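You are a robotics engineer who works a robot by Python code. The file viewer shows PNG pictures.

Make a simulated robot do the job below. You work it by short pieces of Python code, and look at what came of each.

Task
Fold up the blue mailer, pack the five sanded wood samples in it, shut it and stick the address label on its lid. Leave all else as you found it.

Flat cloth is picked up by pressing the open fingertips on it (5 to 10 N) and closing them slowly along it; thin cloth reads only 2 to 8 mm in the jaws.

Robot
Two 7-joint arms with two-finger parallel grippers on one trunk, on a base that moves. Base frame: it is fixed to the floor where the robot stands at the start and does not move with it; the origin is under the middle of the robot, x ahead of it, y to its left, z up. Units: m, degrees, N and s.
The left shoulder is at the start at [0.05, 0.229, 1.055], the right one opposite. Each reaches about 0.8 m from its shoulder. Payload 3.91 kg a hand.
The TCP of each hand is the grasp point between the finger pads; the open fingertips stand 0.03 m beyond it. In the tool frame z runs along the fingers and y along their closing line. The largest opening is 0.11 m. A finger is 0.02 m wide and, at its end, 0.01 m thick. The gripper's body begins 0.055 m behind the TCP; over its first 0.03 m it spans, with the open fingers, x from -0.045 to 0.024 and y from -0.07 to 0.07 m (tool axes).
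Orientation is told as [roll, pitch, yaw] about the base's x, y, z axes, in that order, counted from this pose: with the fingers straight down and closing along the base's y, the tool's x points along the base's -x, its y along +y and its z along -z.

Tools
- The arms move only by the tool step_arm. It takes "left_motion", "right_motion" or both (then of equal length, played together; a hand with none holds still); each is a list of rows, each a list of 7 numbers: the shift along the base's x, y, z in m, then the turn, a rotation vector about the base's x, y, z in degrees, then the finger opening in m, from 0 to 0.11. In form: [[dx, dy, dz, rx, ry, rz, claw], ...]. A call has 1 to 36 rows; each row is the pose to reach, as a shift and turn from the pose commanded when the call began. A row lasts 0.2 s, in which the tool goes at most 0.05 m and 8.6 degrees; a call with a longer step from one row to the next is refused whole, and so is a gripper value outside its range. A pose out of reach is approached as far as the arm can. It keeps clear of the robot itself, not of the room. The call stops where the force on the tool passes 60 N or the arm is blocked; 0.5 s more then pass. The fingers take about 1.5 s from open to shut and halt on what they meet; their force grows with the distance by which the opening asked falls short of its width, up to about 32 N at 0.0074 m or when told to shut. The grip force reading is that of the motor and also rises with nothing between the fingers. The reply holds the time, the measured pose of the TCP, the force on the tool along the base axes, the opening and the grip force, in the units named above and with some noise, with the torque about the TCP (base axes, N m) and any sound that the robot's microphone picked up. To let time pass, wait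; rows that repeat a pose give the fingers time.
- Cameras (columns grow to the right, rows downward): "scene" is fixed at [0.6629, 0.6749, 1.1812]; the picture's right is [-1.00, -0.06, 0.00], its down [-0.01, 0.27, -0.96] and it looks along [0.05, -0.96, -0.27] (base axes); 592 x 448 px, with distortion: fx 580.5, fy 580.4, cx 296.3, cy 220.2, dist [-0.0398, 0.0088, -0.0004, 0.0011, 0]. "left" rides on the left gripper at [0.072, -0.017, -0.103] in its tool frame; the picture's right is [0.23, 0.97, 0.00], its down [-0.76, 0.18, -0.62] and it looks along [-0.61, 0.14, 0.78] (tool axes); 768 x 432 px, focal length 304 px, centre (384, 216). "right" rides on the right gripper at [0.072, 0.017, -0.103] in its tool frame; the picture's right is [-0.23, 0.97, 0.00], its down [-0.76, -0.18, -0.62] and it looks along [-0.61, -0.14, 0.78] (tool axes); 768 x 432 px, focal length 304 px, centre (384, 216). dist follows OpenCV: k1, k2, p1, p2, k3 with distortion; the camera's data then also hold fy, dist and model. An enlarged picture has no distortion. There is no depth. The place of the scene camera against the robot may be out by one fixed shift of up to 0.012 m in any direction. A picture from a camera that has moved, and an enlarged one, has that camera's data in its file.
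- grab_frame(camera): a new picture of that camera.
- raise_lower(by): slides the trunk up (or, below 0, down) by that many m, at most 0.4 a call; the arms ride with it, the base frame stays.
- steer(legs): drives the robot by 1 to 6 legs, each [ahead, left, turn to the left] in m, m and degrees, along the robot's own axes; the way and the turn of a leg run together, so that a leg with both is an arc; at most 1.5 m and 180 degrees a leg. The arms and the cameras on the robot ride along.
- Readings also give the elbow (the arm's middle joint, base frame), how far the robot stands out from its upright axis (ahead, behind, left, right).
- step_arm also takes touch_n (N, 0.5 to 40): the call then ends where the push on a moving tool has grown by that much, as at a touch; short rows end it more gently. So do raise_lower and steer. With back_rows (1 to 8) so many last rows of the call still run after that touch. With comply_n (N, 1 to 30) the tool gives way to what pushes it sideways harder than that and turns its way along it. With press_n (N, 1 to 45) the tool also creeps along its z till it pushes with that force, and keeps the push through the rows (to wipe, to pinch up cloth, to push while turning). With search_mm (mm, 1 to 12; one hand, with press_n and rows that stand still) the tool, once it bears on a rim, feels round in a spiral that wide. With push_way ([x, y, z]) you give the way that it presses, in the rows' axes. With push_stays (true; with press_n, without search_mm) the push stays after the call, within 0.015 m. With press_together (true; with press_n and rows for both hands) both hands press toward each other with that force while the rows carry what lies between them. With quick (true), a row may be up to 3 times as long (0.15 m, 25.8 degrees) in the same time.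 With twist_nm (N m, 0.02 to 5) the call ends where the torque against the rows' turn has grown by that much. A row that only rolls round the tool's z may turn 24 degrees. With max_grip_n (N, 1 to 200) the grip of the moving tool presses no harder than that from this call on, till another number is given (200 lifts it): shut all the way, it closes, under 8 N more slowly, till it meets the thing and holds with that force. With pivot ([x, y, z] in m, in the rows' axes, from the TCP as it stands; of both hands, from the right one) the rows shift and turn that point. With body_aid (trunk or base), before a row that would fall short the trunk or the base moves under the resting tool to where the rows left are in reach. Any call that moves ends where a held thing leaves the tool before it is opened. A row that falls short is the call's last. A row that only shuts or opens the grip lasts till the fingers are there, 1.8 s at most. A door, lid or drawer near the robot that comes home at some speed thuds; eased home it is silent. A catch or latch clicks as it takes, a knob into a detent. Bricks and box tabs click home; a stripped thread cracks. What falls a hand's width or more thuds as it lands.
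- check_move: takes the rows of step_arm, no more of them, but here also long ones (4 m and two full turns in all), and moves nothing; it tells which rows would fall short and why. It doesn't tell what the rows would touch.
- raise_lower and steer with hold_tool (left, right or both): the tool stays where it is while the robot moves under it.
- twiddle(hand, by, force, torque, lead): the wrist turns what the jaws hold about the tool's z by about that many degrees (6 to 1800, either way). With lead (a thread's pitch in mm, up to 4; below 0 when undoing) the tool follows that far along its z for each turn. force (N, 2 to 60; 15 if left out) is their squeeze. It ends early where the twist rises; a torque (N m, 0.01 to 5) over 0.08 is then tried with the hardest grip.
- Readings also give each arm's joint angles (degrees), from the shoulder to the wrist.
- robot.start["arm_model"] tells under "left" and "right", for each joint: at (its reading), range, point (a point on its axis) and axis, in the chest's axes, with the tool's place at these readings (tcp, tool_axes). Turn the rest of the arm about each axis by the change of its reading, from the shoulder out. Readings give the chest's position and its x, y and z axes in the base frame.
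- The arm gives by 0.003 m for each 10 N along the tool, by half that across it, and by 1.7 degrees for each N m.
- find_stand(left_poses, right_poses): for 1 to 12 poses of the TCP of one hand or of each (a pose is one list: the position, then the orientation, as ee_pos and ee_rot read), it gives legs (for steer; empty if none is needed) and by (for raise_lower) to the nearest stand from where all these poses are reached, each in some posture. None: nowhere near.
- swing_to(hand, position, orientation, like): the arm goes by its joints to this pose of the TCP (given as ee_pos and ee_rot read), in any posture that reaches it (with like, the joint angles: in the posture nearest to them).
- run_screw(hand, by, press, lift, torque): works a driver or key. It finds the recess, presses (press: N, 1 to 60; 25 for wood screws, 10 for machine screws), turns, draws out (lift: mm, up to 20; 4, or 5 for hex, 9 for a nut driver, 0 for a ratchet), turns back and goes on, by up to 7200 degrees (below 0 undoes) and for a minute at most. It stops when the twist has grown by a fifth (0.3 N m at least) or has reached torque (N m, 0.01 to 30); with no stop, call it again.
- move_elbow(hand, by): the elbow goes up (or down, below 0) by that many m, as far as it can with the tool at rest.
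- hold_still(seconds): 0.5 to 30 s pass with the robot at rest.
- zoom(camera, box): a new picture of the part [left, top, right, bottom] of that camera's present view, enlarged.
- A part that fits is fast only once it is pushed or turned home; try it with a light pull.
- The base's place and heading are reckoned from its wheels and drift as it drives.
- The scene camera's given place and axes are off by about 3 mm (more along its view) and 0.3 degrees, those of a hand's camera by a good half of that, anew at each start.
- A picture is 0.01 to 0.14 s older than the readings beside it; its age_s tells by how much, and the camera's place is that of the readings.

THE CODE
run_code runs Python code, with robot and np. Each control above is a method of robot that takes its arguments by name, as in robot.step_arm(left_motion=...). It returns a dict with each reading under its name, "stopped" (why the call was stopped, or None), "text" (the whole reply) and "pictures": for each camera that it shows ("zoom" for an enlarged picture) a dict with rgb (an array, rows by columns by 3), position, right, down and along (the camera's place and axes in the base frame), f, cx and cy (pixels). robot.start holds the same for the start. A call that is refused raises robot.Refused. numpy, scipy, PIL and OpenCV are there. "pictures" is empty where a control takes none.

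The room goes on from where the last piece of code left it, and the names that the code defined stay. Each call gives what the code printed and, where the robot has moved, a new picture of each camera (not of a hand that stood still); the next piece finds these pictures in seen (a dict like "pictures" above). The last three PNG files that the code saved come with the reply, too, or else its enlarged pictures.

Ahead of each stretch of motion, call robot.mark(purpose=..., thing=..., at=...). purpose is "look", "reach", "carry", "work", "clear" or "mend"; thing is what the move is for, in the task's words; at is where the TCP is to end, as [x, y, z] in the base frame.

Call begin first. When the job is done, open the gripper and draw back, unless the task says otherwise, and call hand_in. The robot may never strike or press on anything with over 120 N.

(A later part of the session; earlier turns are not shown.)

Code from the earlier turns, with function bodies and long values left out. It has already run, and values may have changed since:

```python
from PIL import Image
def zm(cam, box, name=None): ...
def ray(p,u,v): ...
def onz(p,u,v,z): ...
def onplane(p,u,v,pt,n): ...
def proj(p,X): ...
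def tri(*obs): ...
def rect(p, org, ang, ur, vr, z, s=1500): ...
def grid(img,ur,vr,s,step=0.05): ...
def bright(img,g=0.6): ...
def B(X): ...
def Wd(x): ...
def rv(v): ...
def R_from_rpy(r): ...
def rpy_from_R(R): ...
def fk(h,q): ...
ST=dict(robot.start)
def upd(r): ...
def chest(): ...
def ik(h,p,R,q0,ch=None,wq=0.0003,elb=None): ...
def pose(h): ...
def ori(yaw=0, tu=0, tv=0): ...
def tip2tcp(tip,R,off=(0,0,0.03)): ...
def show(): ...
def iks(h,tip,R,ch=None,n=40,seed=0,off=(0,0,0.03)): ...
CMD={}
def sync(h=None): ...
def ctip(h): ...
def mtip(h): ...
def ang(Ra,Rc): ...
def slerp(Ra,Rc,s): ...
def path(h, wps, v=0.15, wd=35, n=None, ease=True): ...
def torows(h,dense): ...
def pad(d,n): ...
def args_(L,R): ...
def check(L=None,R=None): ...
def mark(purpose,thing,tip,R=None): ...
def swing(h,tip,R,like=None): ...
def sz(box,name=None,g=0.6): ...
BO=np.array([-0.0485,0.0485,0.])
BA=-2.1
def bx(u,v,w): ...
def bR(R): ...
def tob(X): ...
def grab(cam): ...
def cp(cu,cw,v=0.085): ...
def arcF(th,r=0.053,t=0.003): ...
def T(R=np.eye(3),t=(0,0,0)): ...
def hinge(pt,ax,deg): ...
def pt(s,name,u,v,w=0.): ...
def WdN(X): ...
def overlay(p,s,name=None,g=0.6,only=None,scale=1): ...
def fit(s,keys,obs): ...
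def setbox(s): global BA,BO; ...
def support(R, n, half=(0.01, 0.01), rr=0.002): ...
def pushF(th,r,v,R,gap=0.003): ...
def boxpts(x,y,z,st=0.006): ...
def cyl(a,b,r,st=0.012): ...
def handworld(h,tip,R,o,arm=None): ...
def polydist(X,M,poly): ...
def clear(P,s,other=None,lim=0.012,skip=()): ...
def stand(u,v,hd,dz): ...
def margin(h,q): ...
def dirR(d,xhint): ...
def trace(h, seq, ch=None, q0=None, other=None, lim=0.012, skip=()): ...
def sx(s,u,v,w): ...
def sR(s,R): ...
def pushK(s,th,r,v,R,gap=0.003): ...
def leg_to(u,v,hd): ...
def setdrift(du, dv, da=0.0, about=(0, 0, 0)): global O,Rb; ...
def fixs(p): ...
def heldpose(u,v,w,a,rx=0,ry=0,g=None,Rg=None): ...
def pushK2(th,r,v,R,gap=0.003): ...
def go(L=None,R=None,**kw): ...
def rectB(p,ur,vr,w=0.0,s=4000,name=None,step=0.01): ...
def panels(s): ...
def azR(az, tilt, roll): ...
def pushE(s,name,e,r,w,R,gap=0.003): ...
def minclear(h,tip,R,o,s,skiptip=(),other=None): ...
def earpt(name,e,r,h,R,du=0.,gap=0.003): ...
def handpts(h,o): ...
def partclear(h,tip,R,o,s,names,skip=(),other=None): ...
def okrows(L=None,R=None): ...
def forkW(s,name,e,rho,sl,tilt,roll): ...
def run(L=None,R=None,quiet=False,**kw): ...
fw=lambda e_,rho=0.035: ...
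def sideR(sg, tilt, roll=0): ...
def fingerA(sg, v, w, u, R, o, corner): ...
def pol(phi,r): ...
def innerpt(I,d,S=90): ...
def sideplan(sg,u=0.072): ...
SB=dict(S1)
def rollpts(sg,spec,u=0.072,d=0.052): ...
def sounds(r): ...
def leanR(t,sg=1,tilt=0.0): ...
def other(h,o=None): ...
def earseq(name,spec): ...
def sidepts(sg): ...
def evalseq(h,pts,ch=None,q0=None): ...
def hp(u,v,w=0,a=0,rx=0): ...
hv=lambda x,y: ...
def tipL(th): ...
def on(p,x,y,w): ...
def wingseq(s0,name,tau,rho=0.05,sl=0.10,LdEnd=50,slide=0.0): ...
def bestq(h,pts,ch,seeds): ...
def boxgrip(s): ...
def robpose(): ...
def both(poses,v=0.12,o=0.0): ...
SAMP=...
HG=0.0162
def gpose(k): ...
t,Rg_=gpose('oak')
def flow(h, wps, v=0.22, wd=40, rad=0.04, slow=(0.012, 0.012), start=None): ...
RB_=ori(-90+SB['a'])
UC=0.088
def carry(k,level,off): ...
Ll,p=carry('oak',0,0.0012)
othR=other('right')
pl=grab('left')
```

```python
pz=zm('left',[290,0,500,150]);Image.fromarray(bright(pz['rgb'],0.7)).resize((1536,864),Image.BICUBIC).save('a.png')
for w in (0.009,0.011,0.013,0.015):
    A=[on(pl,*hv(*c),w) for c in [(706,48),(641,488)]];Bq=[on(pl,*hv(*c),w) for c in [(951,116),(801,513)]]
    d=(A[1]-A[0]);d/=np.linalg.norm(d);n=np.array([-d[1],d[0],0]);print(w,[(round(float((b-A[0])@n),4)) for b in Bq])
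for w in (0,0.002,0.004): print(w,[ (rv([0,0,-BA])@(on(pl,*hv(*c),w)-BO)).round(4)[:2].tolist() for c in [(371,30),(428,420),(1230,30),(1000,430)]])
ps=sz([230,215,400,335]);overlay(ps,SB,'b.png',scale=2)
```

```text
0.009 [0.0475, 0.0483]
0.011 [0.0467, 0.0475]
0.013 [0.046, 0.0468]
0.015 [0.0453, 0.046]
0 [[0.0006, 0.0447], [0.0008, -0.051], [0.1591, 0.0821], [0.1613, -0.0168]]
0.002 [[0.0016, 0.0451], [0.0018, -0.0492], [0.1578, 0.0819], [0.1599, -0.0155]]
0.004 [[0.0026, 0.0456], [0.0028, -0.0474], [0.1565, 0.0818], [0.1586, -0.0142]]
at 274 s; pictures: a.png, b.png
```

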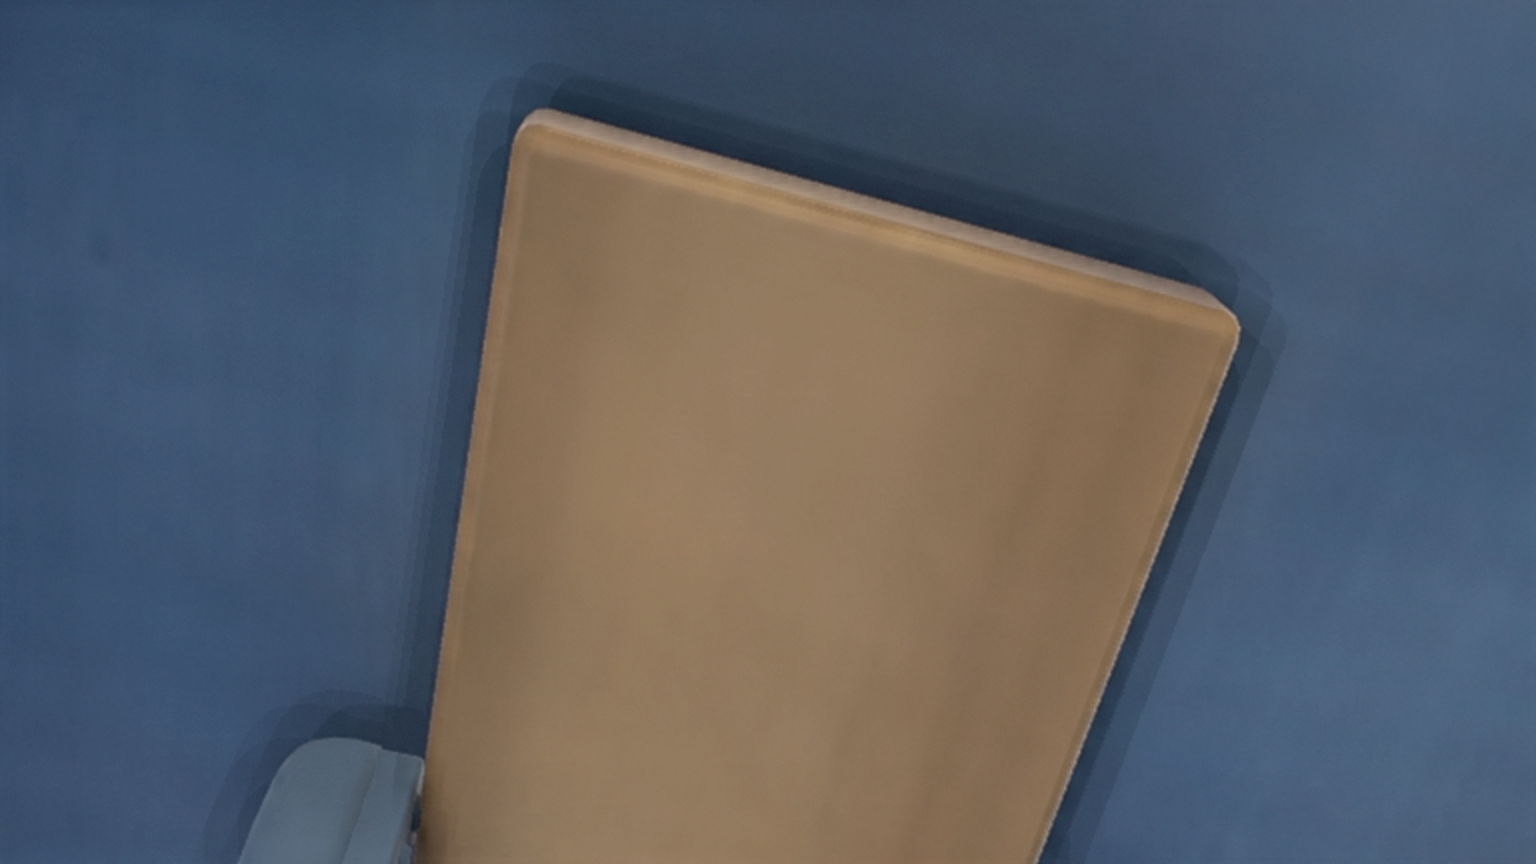

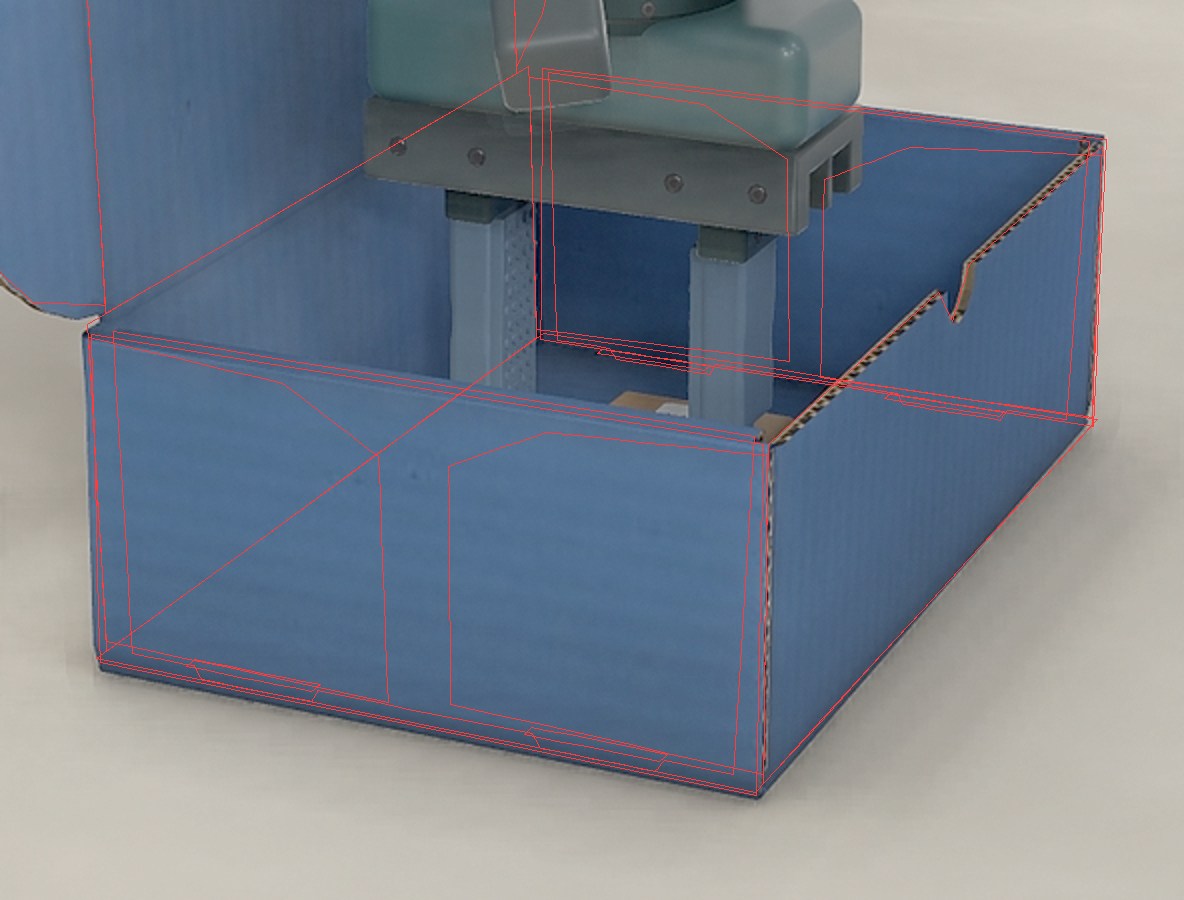

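```python
HG=0.0148
def fetch(k):
    t,Rg_=gpose(k);p=ctip('left').copy();p[2]=mtip('left')[2];R0=CMD['left'][1]
    rel=[(p,R0,0.063)]
    mid=np.array([min(t[0],0.17)*0.5+0.085,0.51,0.125])
    F=flow('left',[(np.array([p[0],p[1],0.13]),R0,0.063),(mid,slerp(R0,Rg_,0.5),0.063),(t+[0,0,0.06],Rg_,0.063),(t,Rg_,0.063)],rad=0.05,start=rel[0])
    return rel,F,t,Rg_
def dofetch(k,prev):
    rel,F,t,Rg_=fetch(k);mark('clear',prev+' sample',rel[0][0]);run(rel)
    mark('reach',k+' sample',t,Rg_);r=go(F+[(t,Rg_,0.035)]);show();return r
rel,F,t,Rg_=fetch('walnut');trace('left',[(str(i),*e,SB) for i,e in enumerate(F) if i in(3,4,5,6,7,8,9,10)],other=othR,lim=0.02,skip=('base',))
r=dofetch('walnut','oak')
```

```text
3 q [ 73  10 -88  71  74 -84 -28] m31  elb [0.06 0.47 0.37] 
4 q [ 74  17 -87  80  75 -86 -26] m28  elb [0.06 0.5  0.37] 
5 q [ 73  25 -87  89  75 -86 -25] m29  elb [0.05 0.55 0.38] 
6 q [ 73  33 -87  95  75 -85 -26] m29  elb [0.04 0.59 0.38] 
7 q [ 72  40 -87 101  75 -85 -27] m30  elb [0.02 0.62 0.38] 
8 q [ 71  48 -87 106  75 -83 -30] m31  elb [-0.    0.66  0.39] 
9 q [ 71  55 -87 109  75 -82 -33] m33  elb [-0.03  0.69  0.39] 
10 q [ 70  63 -87 111  76 -80 -37] m32  elb [-0.06  0.71  0.4 ] 
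left tip [0.0549 0.6546 0.014 ] z [ 0.003 -0.005 -1.   ] x [ 0.012  1.    -0.005] open 0.0473 gf 14.9 F [ 0.4 -0.5  0.1] elbow [-0.155  0.769  0.419] q [51.1, 82.6, -90.9, 102.7, 74.3, -52.7, -58.2]
right tip [ 0.2556 -0.0314  0.2328] z [-0.039  0.67  -0.741] x [-0.014 -0.742 -0.67 ] open 0.0263 gf 0.0 F [-0.8 -0.2 -0.3] elbow [-0.034 -0.152  0.425] q [83.2, 29.3, -87.3, 35.1, 129.1, -89.2, -93.6]
stopped None chest [-0.315  0.247  0.457] clock 279.8
at 280 s; pictures: scene, left
```

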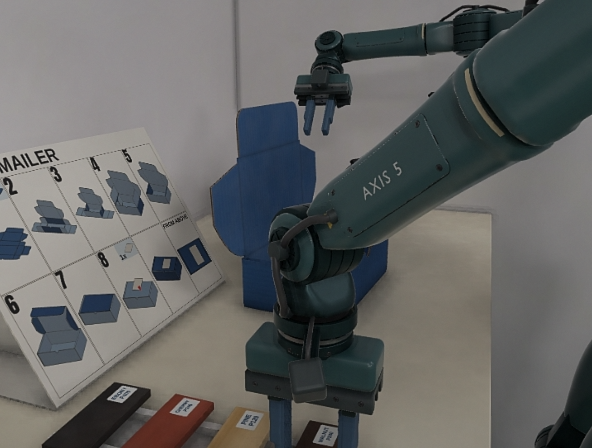

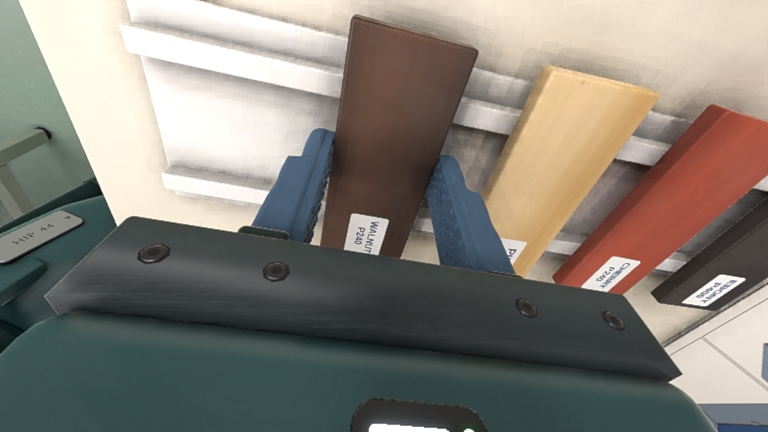

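```python
def doplace(k,level,off0=0.0043):
    off=off0+mtip('left')[2]-0.0146
    Ll,p=carry(k,level,off);mark('carry',k+' sample',p,RB_);r=go(Ll);print('aim',p);show();return r
r=doplace('walnut',1)
```

```text
aim [0.1852 0.1891 0.0127]
left tip [0.1834 0.189  0.0136] z [-0.002 -0.003 -1.   ] x [ 0.124  0.992 -0.003] open 0.0473 gf 14.7 F [ 0.6  1.1 -1.2] elbow [0.04  0.438 0.321] q [64.0, 4.5, -90.4, 58.0, 68.8, -74.4, -33.6]
right tip [ 0.2556 -0.0314  0.2329] z [-0.039  0.67  -0.741] x [-0.014 -0.742 -0.67 ] open 0.0263 gf 0.1 F [ 0.5 -0.7 -0.2] elbow [-0.034 -0.152  0.425] q [83.2, 29.3, -87.3, 35.1, 129.1, -89.2, -93.6]
stopped None chest [-0.315  0.247  0.457] clock 284.1
at 284 s; pictures: scene, left
```

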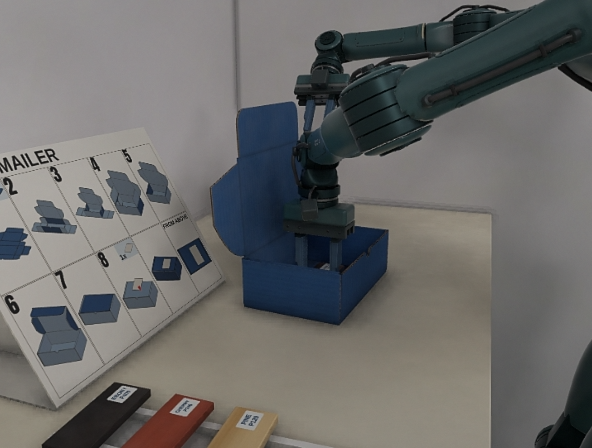

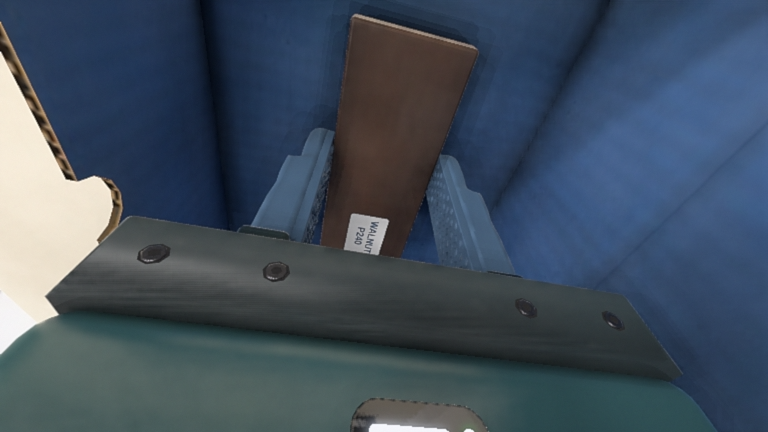

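```python
def fetch(k):
    t,Rg_=gpose(k);p=ctip('left').copy();p[2]=mtip('left')[2] if ST['left_force'][2]>2.5 else p[2]-0.0007;R0=CMD['left'][1]
    rel=[(p,R0,0.063)]
    mid=np.array([min(t[0],0.17)*0.5+0.085,0.51,0.125])
    F=flow('left',[(np.array([p[0],p[1],0.13]),R0,0.063),(mid,slerp(R0,Rg_,0.5),0.063),(t+[0,0,0.06],Rg_,0.063),(t,Rg_,0.063)],rad=0.05,start=rel[0])
    return rel,F,t,Rg_
for k in ('pine','cherry','ebony'):
    rel,F,t,Rg_=fetch(k);print(k,okrows(rel+F))
    for i,e in enumerate(F):
        c=clear(handworld('left',*e),SB,othR,0.022,('base','K','Ld','F'))
        if c and 2<i<len(F)-1: print(' ',i,e[0].round(3),c)
r=dofetch('pine','walnut')
```

```text
pine OK
cherry OK
ebony OK
  17 [0.282 0.655 0.022] ['tip-BOARD:43']
left tip [0.132  0.6554 0.0167] z [-0.002 -0.004 -1.   ] x [-0.023  1.    -0.003] open 0.0472 gf 15.3 F [0.1 0.  0.1] elbow [-0.109  0.747  0.396] q [54.3, 71.9, -86.6, 86.7, 80.0, -58.9, -64.4]
right tip [ 0.2554 -0.0313  0.2329] z [-0.039  0.67  -0.741] x [-0.014 -0.742 -0.67 ] open 0.0263 gf 0.0 F [-0.3  0.3 -0.9] elbow [-0.033 -0.152  0.426] q [82.9, 29.2, -87.3, 35.1, 129.1, -89.0, -93.8]
stopped None chest [-0.316  0.247  0.461] clock 289.7
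at 290 s; pictures: scene, left
```

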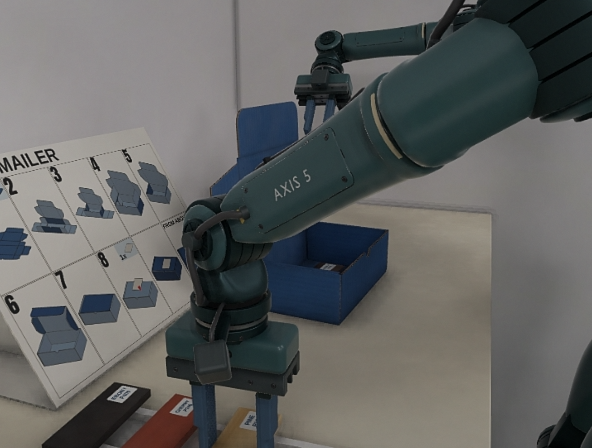

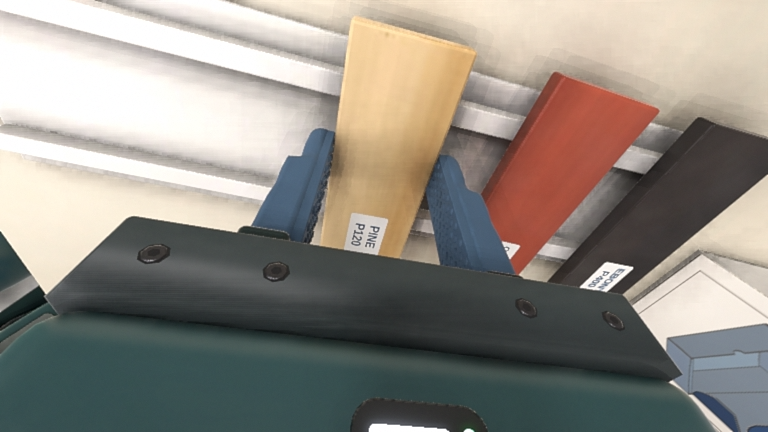

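```python
def doplace(k,level,off):
    Ll,p=carry(k,level,off);mark('carry',k+' sample',p,RB_);r=go(Ll);print('aim',p);show();return r
r=doplace('pine',2,0.0042)
```

```text
aim [0.1852 0.1891 0.0222]
left tip [0.1847 0.1879 0.0256] z [-0.    -0.003 -1.   ] x [ 0.122  0.993 -0.003] open 0.0472 gf 15.0 F [-0.7  0.6  3.7] elbow [0.042 0.443 0.326] q [65.1, 4.7, -90.0, 59.0, 69.5, -75.7, -33.0]
right tip [ 0.2551 -0.0312  0.2333] z [-0.039  0.67  -0.741] x [-0.014 -0.742 -0.67 ] open 0.0263 gf 0.0 F [ 0.2  0.1 -0.5] elbow [-0.033 -0.154  0.426] q [83.3, 29.4, -87.3, 35.4, 129.1, -89.2, -93.4]
stopped None chest [-0.316  0.249  0.456] clock 293.7
at 294 s; pictures: scene, left
```

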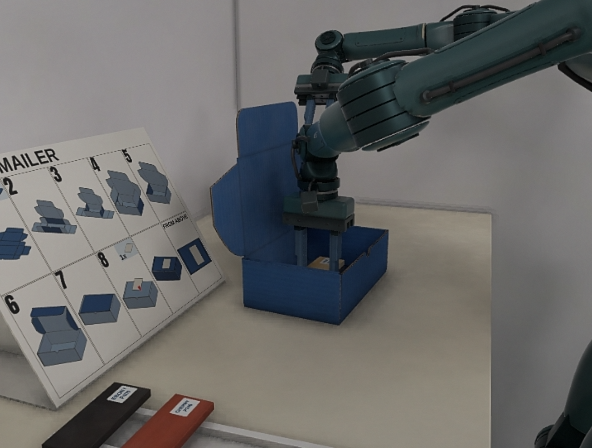

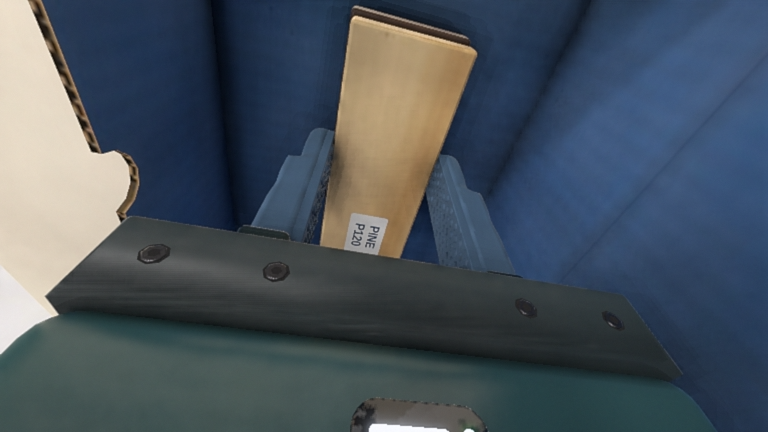

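```python
r=dofetch('cherry','pine')
```

```text
left tip [0.2072 0.6551 0.0155] z [ 0.004  0.003 -1.   ] x [0.03  1.    0.003] open 0.0471 gf 15.1 F [-0.5 -0.3 -0.5] elbow [-0.056  0.706  0.371] q [58.7, 59.6, -84.8, 67.0, 83.5, -63.7, -76.4]
right tip [ 0.2554 -0.0312  0.2329] z [-0.039  0.67  -0.741] x [-0.014 -0.742 -0.67 ] open 0.0263 gf 0.0 F [-0.1  0.5  0.1] elbow [-0.036 -0.152  0.424] q [83.1, 29.3, -87.3, 35.2, 129.1, -89.1, -93.6]
stopped None chest [-0.316  0.248  0.459] clock 299.5
at 300 s; pictures: scene, left
```

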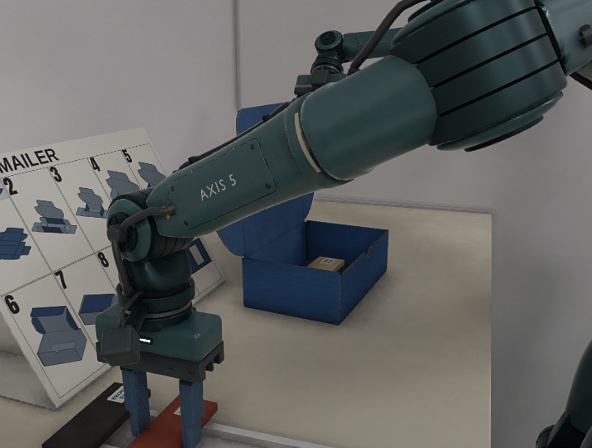

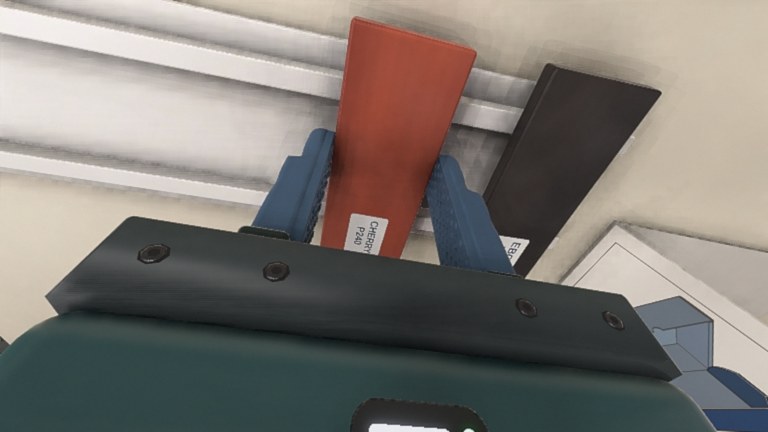

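```python
r=doplace('cherry',3,0.0058)
```

```text
aim [0.1852 0.1891 0.0328]
left tip [0.1853 0.1889 0.0328] z [-0.    -0.002 -1.   ] x [ 0.122  0.993 -0.002] open 0.0471 gf 15.0 F [-0.4  0.4  3.7] elbow [0.045 0.441 0.328] q [65.8, 5.5, -89.7, 61.1, 69.6, -76.7, -32.0]
right tip [ 0.2557 -0.0318  0.2343] z [-0.039  0.67  -0.741] x [-0.014 -0.742 -0.67 ] open 0.0263 gf 0.0 F [ 0.1  0.  -0.6] elbow [-0.035 -0.151  0.424] q [83.3, 29.4, -87.3, 35.4, 129.1, -89.2, -93.4]
stopped None chest [-0.316  0.25   0.456] clock 303.5
at 303 s; pictures: scene, left
```

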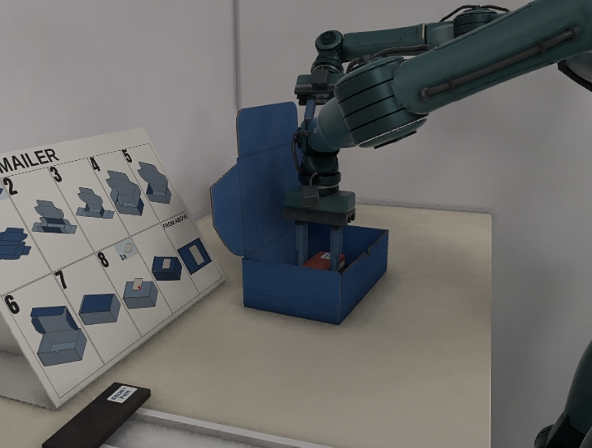

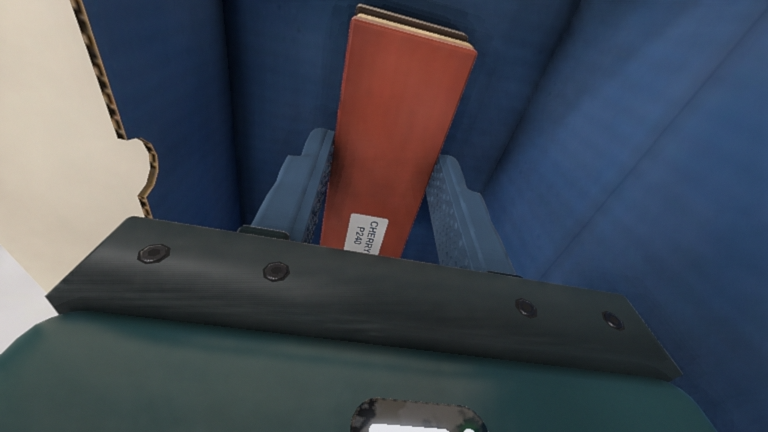

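```python
r=dofetch('ebony','cherry')
```

```text
left tip [0.2812 0.6539 0.0157] z [ 0.002 -0.002 -1.   ] x [-0.012  1.    -0.002] open 0.0475 gf 13.3 F [-0.3 -0.3  0.8] elbow [0.003 0.63  0.348] q [62.6, 41.6, -80.5, 34.8, 86.0, -68.1, -90.1]
right tip [ 0.2564 -0.0306  0.2332] z [-0.039  0.67  -0.741] x [-0.014 -0.742 -0.67 ] open 0.0263 gf 0.0 F [-0.5 -0.  -0.1] elbow [-0.035 -0.151  0.424] q [83.3, 29.4, -87.3, 35.4, 129.1, -89.2, -93.4]
stopped None chest [-0.315  0.25   0.456] clock 309.3
at 309 s; pictures: scene, left
```

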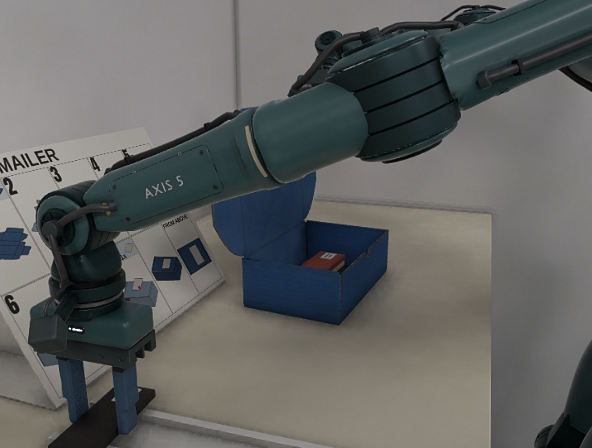

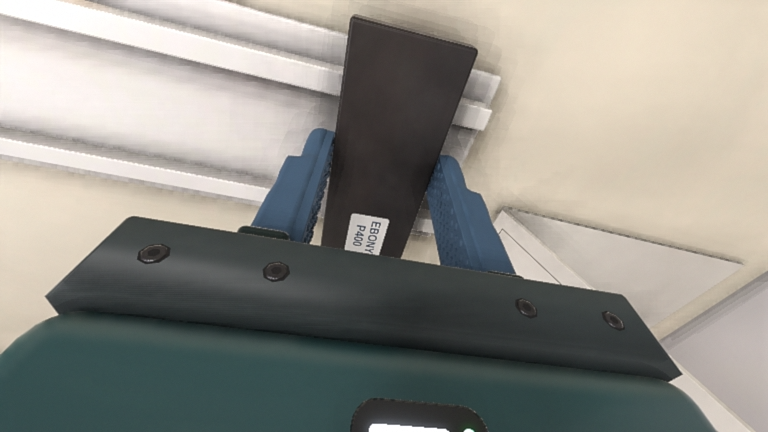

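```python
r=doplace('ebony',4,0.0058)
pl=grab('left');overlay(pl,SB,'a.png',scale=2)
pr=grab('right');overlay(pr,SB,'b.png',scale=2)
ps=sz([195,90,405,335]);overlay(ps,SB,'c.png',scale=2)
```

```text
aim [0.1852 0.1891 0.0418]
left tip [0.1862 0.189  0.0424] z [ 0.001 -0.005 -1.   ] x [ 0.122  0.993 -0.005] open 0.0475 gf 13.5 F [-0.  -1.1  1.4] elbow [0.047 0.447 0.335] q [67.2, 6.2, -90.6, 62.4, 71.0, -76.7, -31.6]
right tip [ 0.2563 -0.0309  0.2333] z [-0.039  0.67  -0.741] x [-0.014 -0.742 -0.67 ] open 0.0263 gf 0.0 F [-0.9 -0.6  0.2] elbow [-0.035 -0.151  0.424] q [83.2, 29.4, -87.3, 35.3, 129.1, -89.1, -93.5]
stopped None chest [-0.316  0.249  0.457] clock 313.6
at 314 s; pictures: scene, left, a.png, b.png, c.png
```

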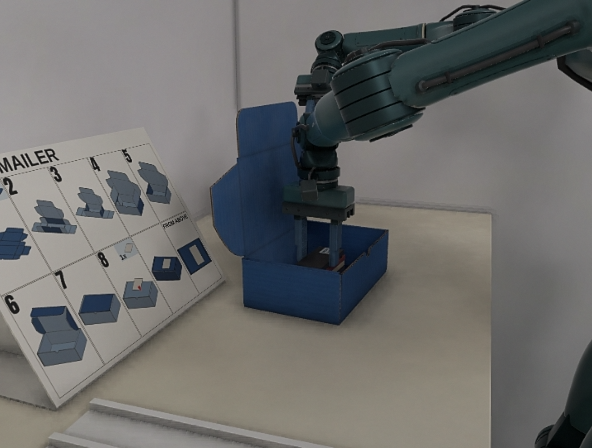

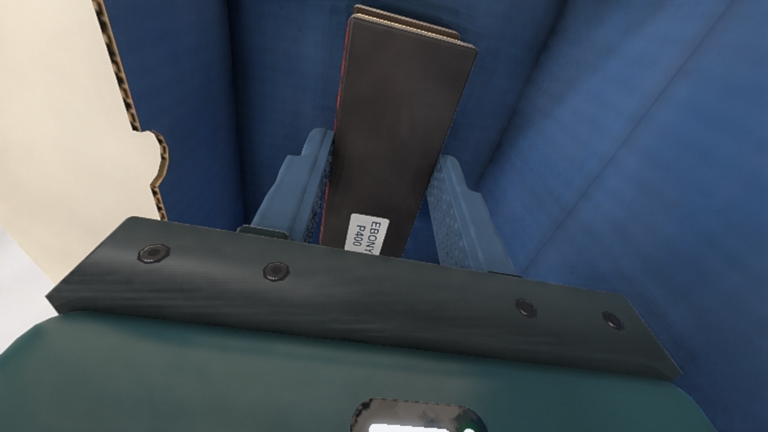

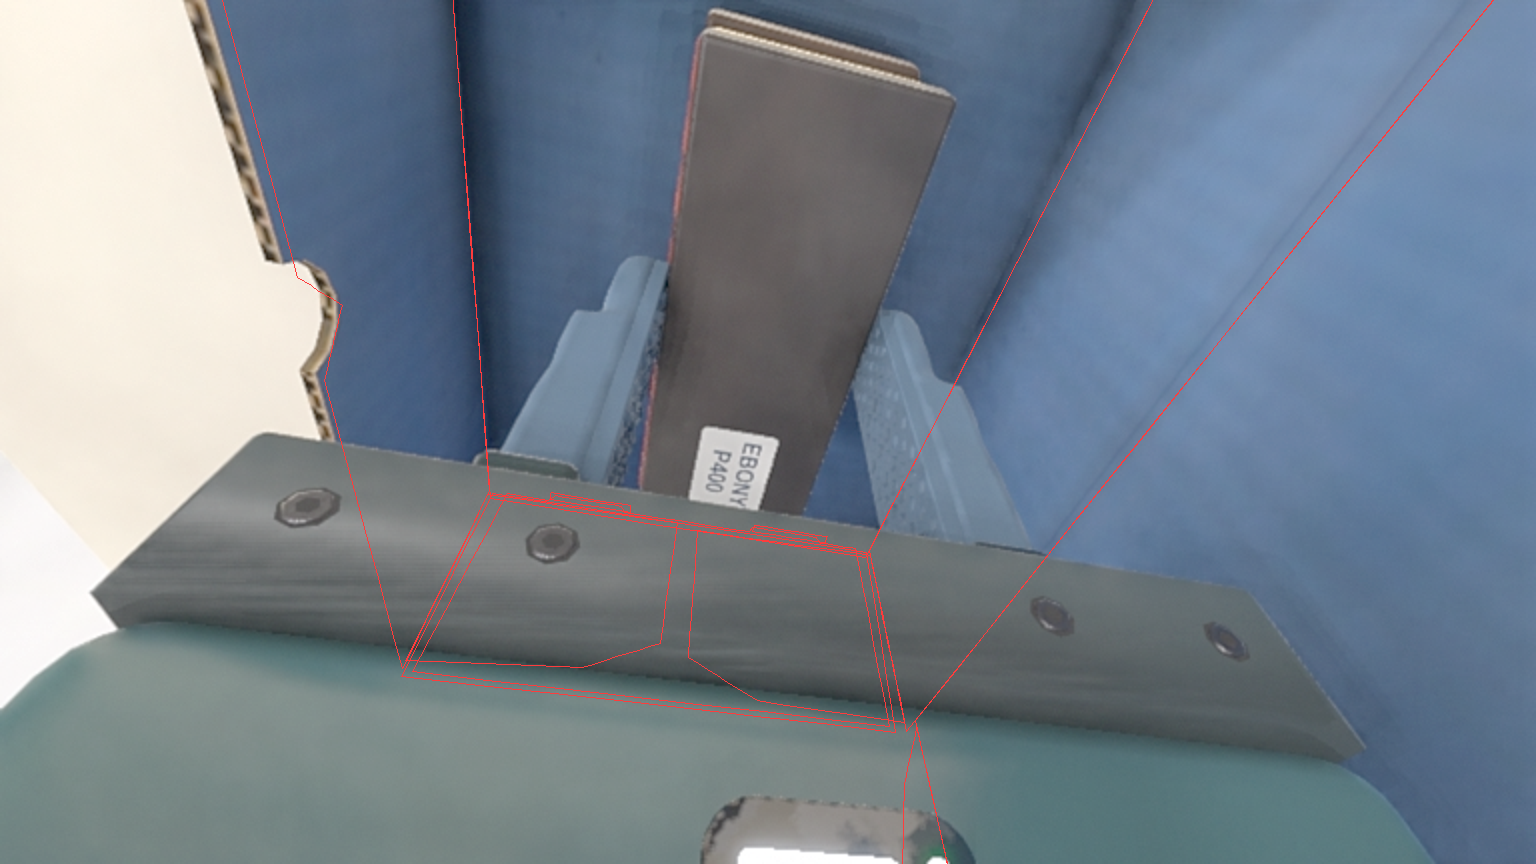

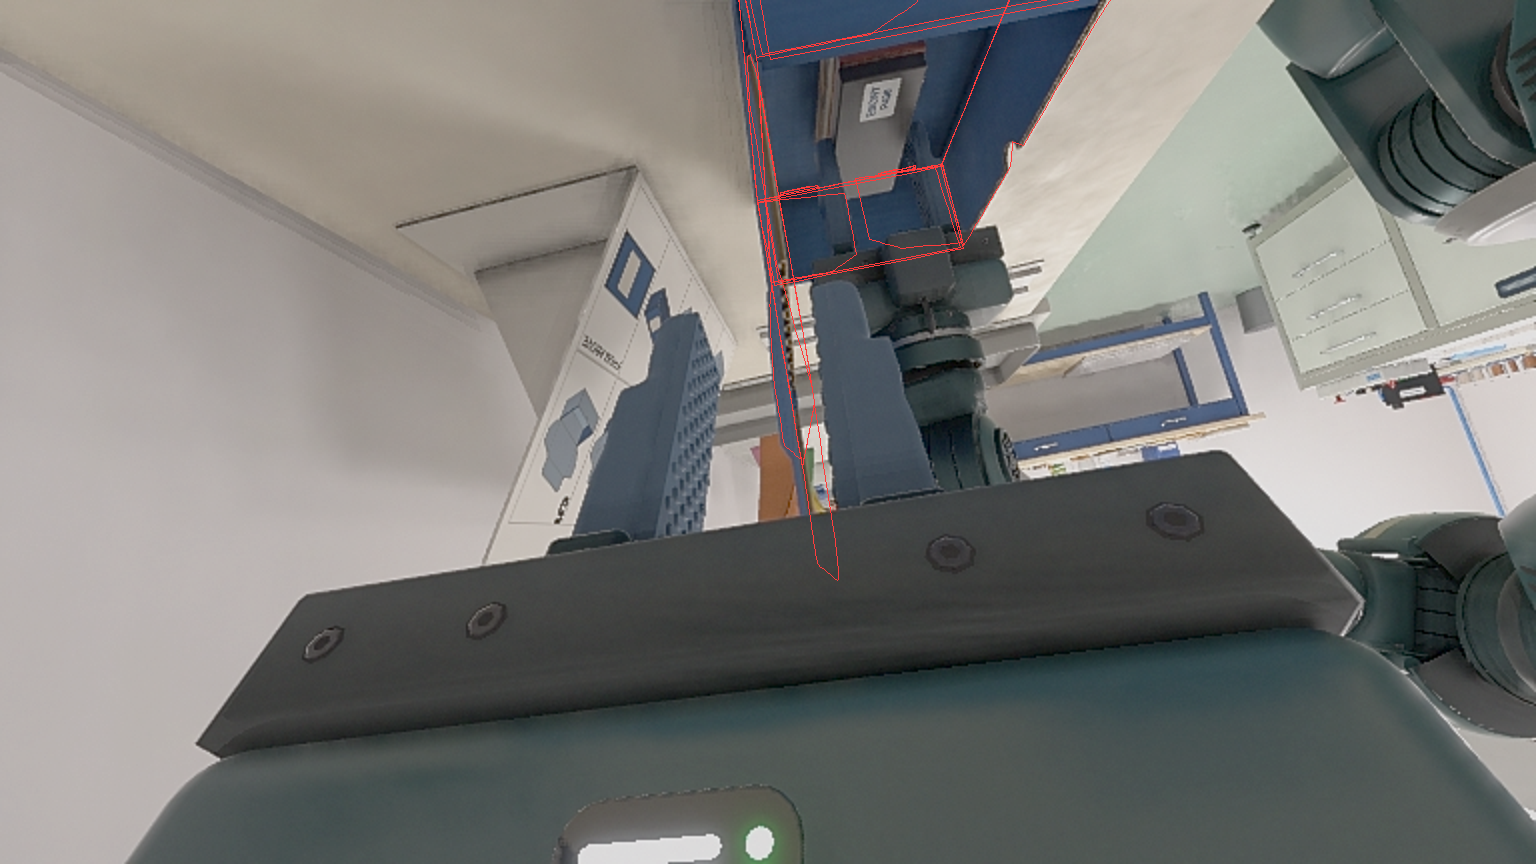

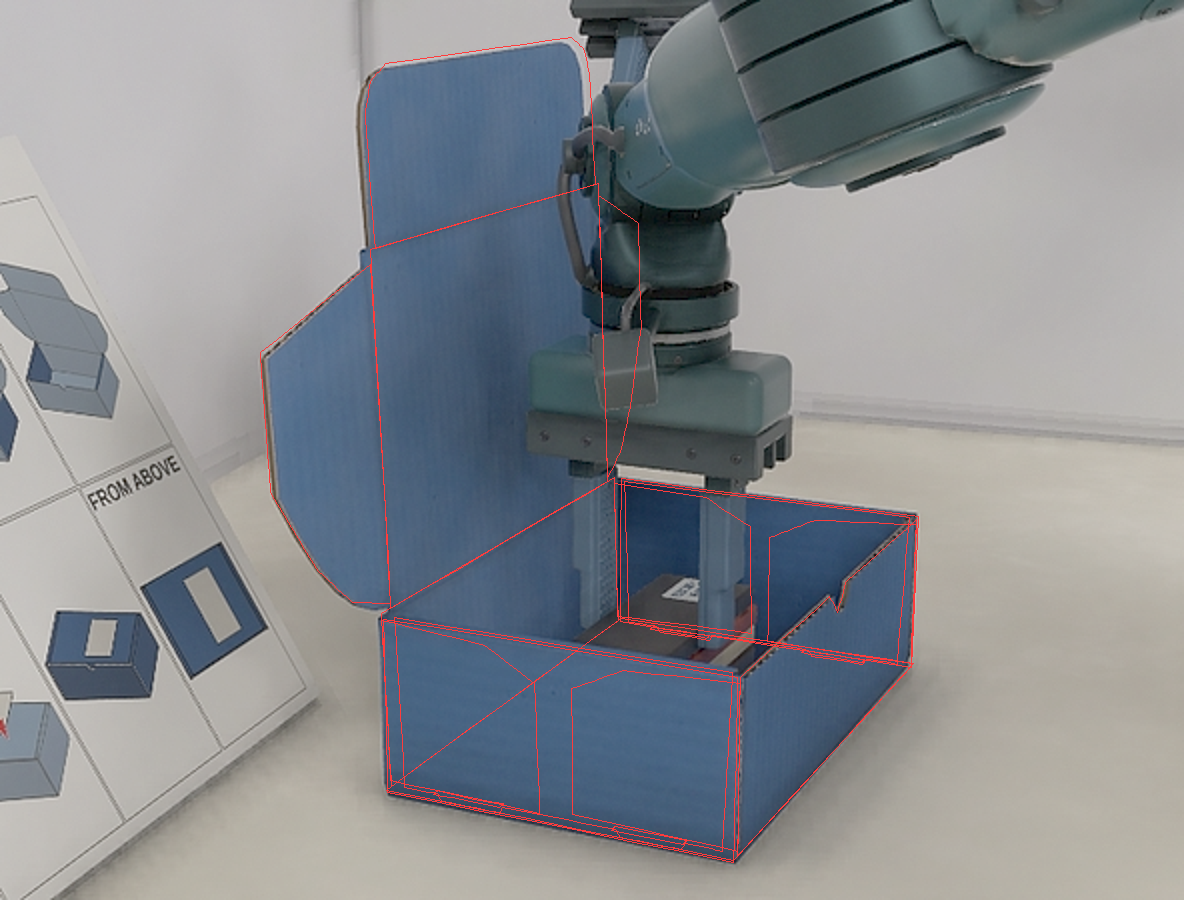

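```python
SB.update(K=87.5,wr=-3,wl=-7,F=89.5,u=SB['u']+0.0005);setbox(SB)
Xl,RwL=forkW(SB,'wl',SB['wl'],0.05,0.10,42,1);waitL=Xl-0.06*RwL[:,2]
p=ctip('left').copy();R0=CMD['left'][1];rel=[(p,R0,0.063)]
F=flow('left',[(np.array([p[0],p[1],0.125]),R0,0.063),(bx(0.08,0.13,0.17),slerp(R0,RwL,0.45),0.04),(bx(0.115,0.225,0.225),slerp(R0,RwL,0.9),0.026),(waitL,RwL,0.026)],rad=0.05,start=rel[0],v=0.2)
trace('left',[(str(i),*e,SB) for i,e in enumerate(F)],other=othR,lim=0.02,skip=('base',));print(okrows(rel+F))
```

```text
0 q [ 68   6 -90  63  71 -78 -31] m29  elb [0.05 0.45 0.34] 
1 q [ 70   7 -90  65  72 -80 -30] m30  elb [0.05 0.45 0.35] 
2 q [ 72   9 -88  69  74 -83 -29] m31  elb [0.06 0.46 0.36] 
3 q [ 74  15 -86  76  76 -84 -30] m31  elb [0.06 0.49 0.37] 
4 q [ 73  23 -83  82  80 -82 -33] m32  elb [0.05 0.54 0.37] 
5 q [ 72  30 -80  86  83 -81 -38] m34  elb [0.04 0.58 0.38] 
6 q [ 71  37 -76  87  89 -80 -45] m35  elb [0.03 0.61 0.38] 
7 q [ 70  42 -72  86  95 -80 -54] m35  elb [0.01 0.63 0.38] 
8 q [ 69  45 -69  81 101 -82 -63] m33  elb [0.   0.65 0.38] 
9 q [ 69  45 -65  72 107 -85 -72] m29  elb [0.   0.65 0.38] 
10 q [ 70  40 -64  59 110 -89 -80] m25  elb [0.02 0.62 0.38] 
11 q [ 72  34 -64  49 110 -91 -84] m24  elb [0.04 0.6  0.39] 
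12 q [ 74  30 -64  41 110 -92 -87] m22  elb [0.05 0.58 0.39] 
13 q [ 75  28 -64  36 110 -93 -89] m22  elb [0.05 0.56 0.39] 
OK
at 314 s; pictures: scene
```

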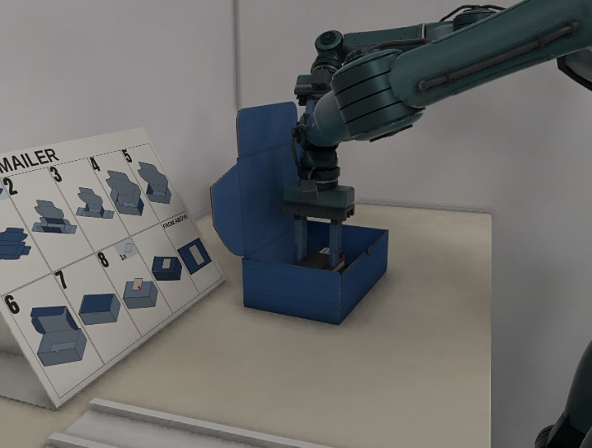

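```python
mark('clear','ebony sample',p);run(rel)
mark('reach','blue mailer: lid wings',Xl,RwL);r=go(F);show()
pl=grab('left');overlay(pl,SB,'a.png',scale=2)
pr=grab('right');overlay(pr,SB,'b.png',scale=2)
ps=sz([195,90,405,335]);overlay(ps,SB,'c.png',scale=2)
```

```text
[sync left, off by [-0.0011  0.0011  0.0027]]
left tip [0.3034 0.3774 0.2254] z [-0.193 -0.642 -0.742] x [ 0.156  0.727 -0.669] open 0.0266 gf 0.0 F [-0.2  0.5 -0.4] elbow [0.05  0.567 0.393] q [75.0, 28.6, -63.9, 37.6, 109.3, -93.2, -89.0]
right tip [ 0.2563 -0.0306  0.2334] z [-0.039  0.67  -0.741] x [-0.014 -0.742 -0.67 ] open 0.0263 gf 0.0 F [ 0.8 -0.1  0.5] elbow [-0.035 -0.151  0.424] q [83.3, 29.4, -87.3, 35.4, 129.1, -89.2, -93.4]
stopped None chest [-0.317  0.248  0.456] clock 317.6
at 318 s; pictures: scene, left, a.png, b.png, c.png
```

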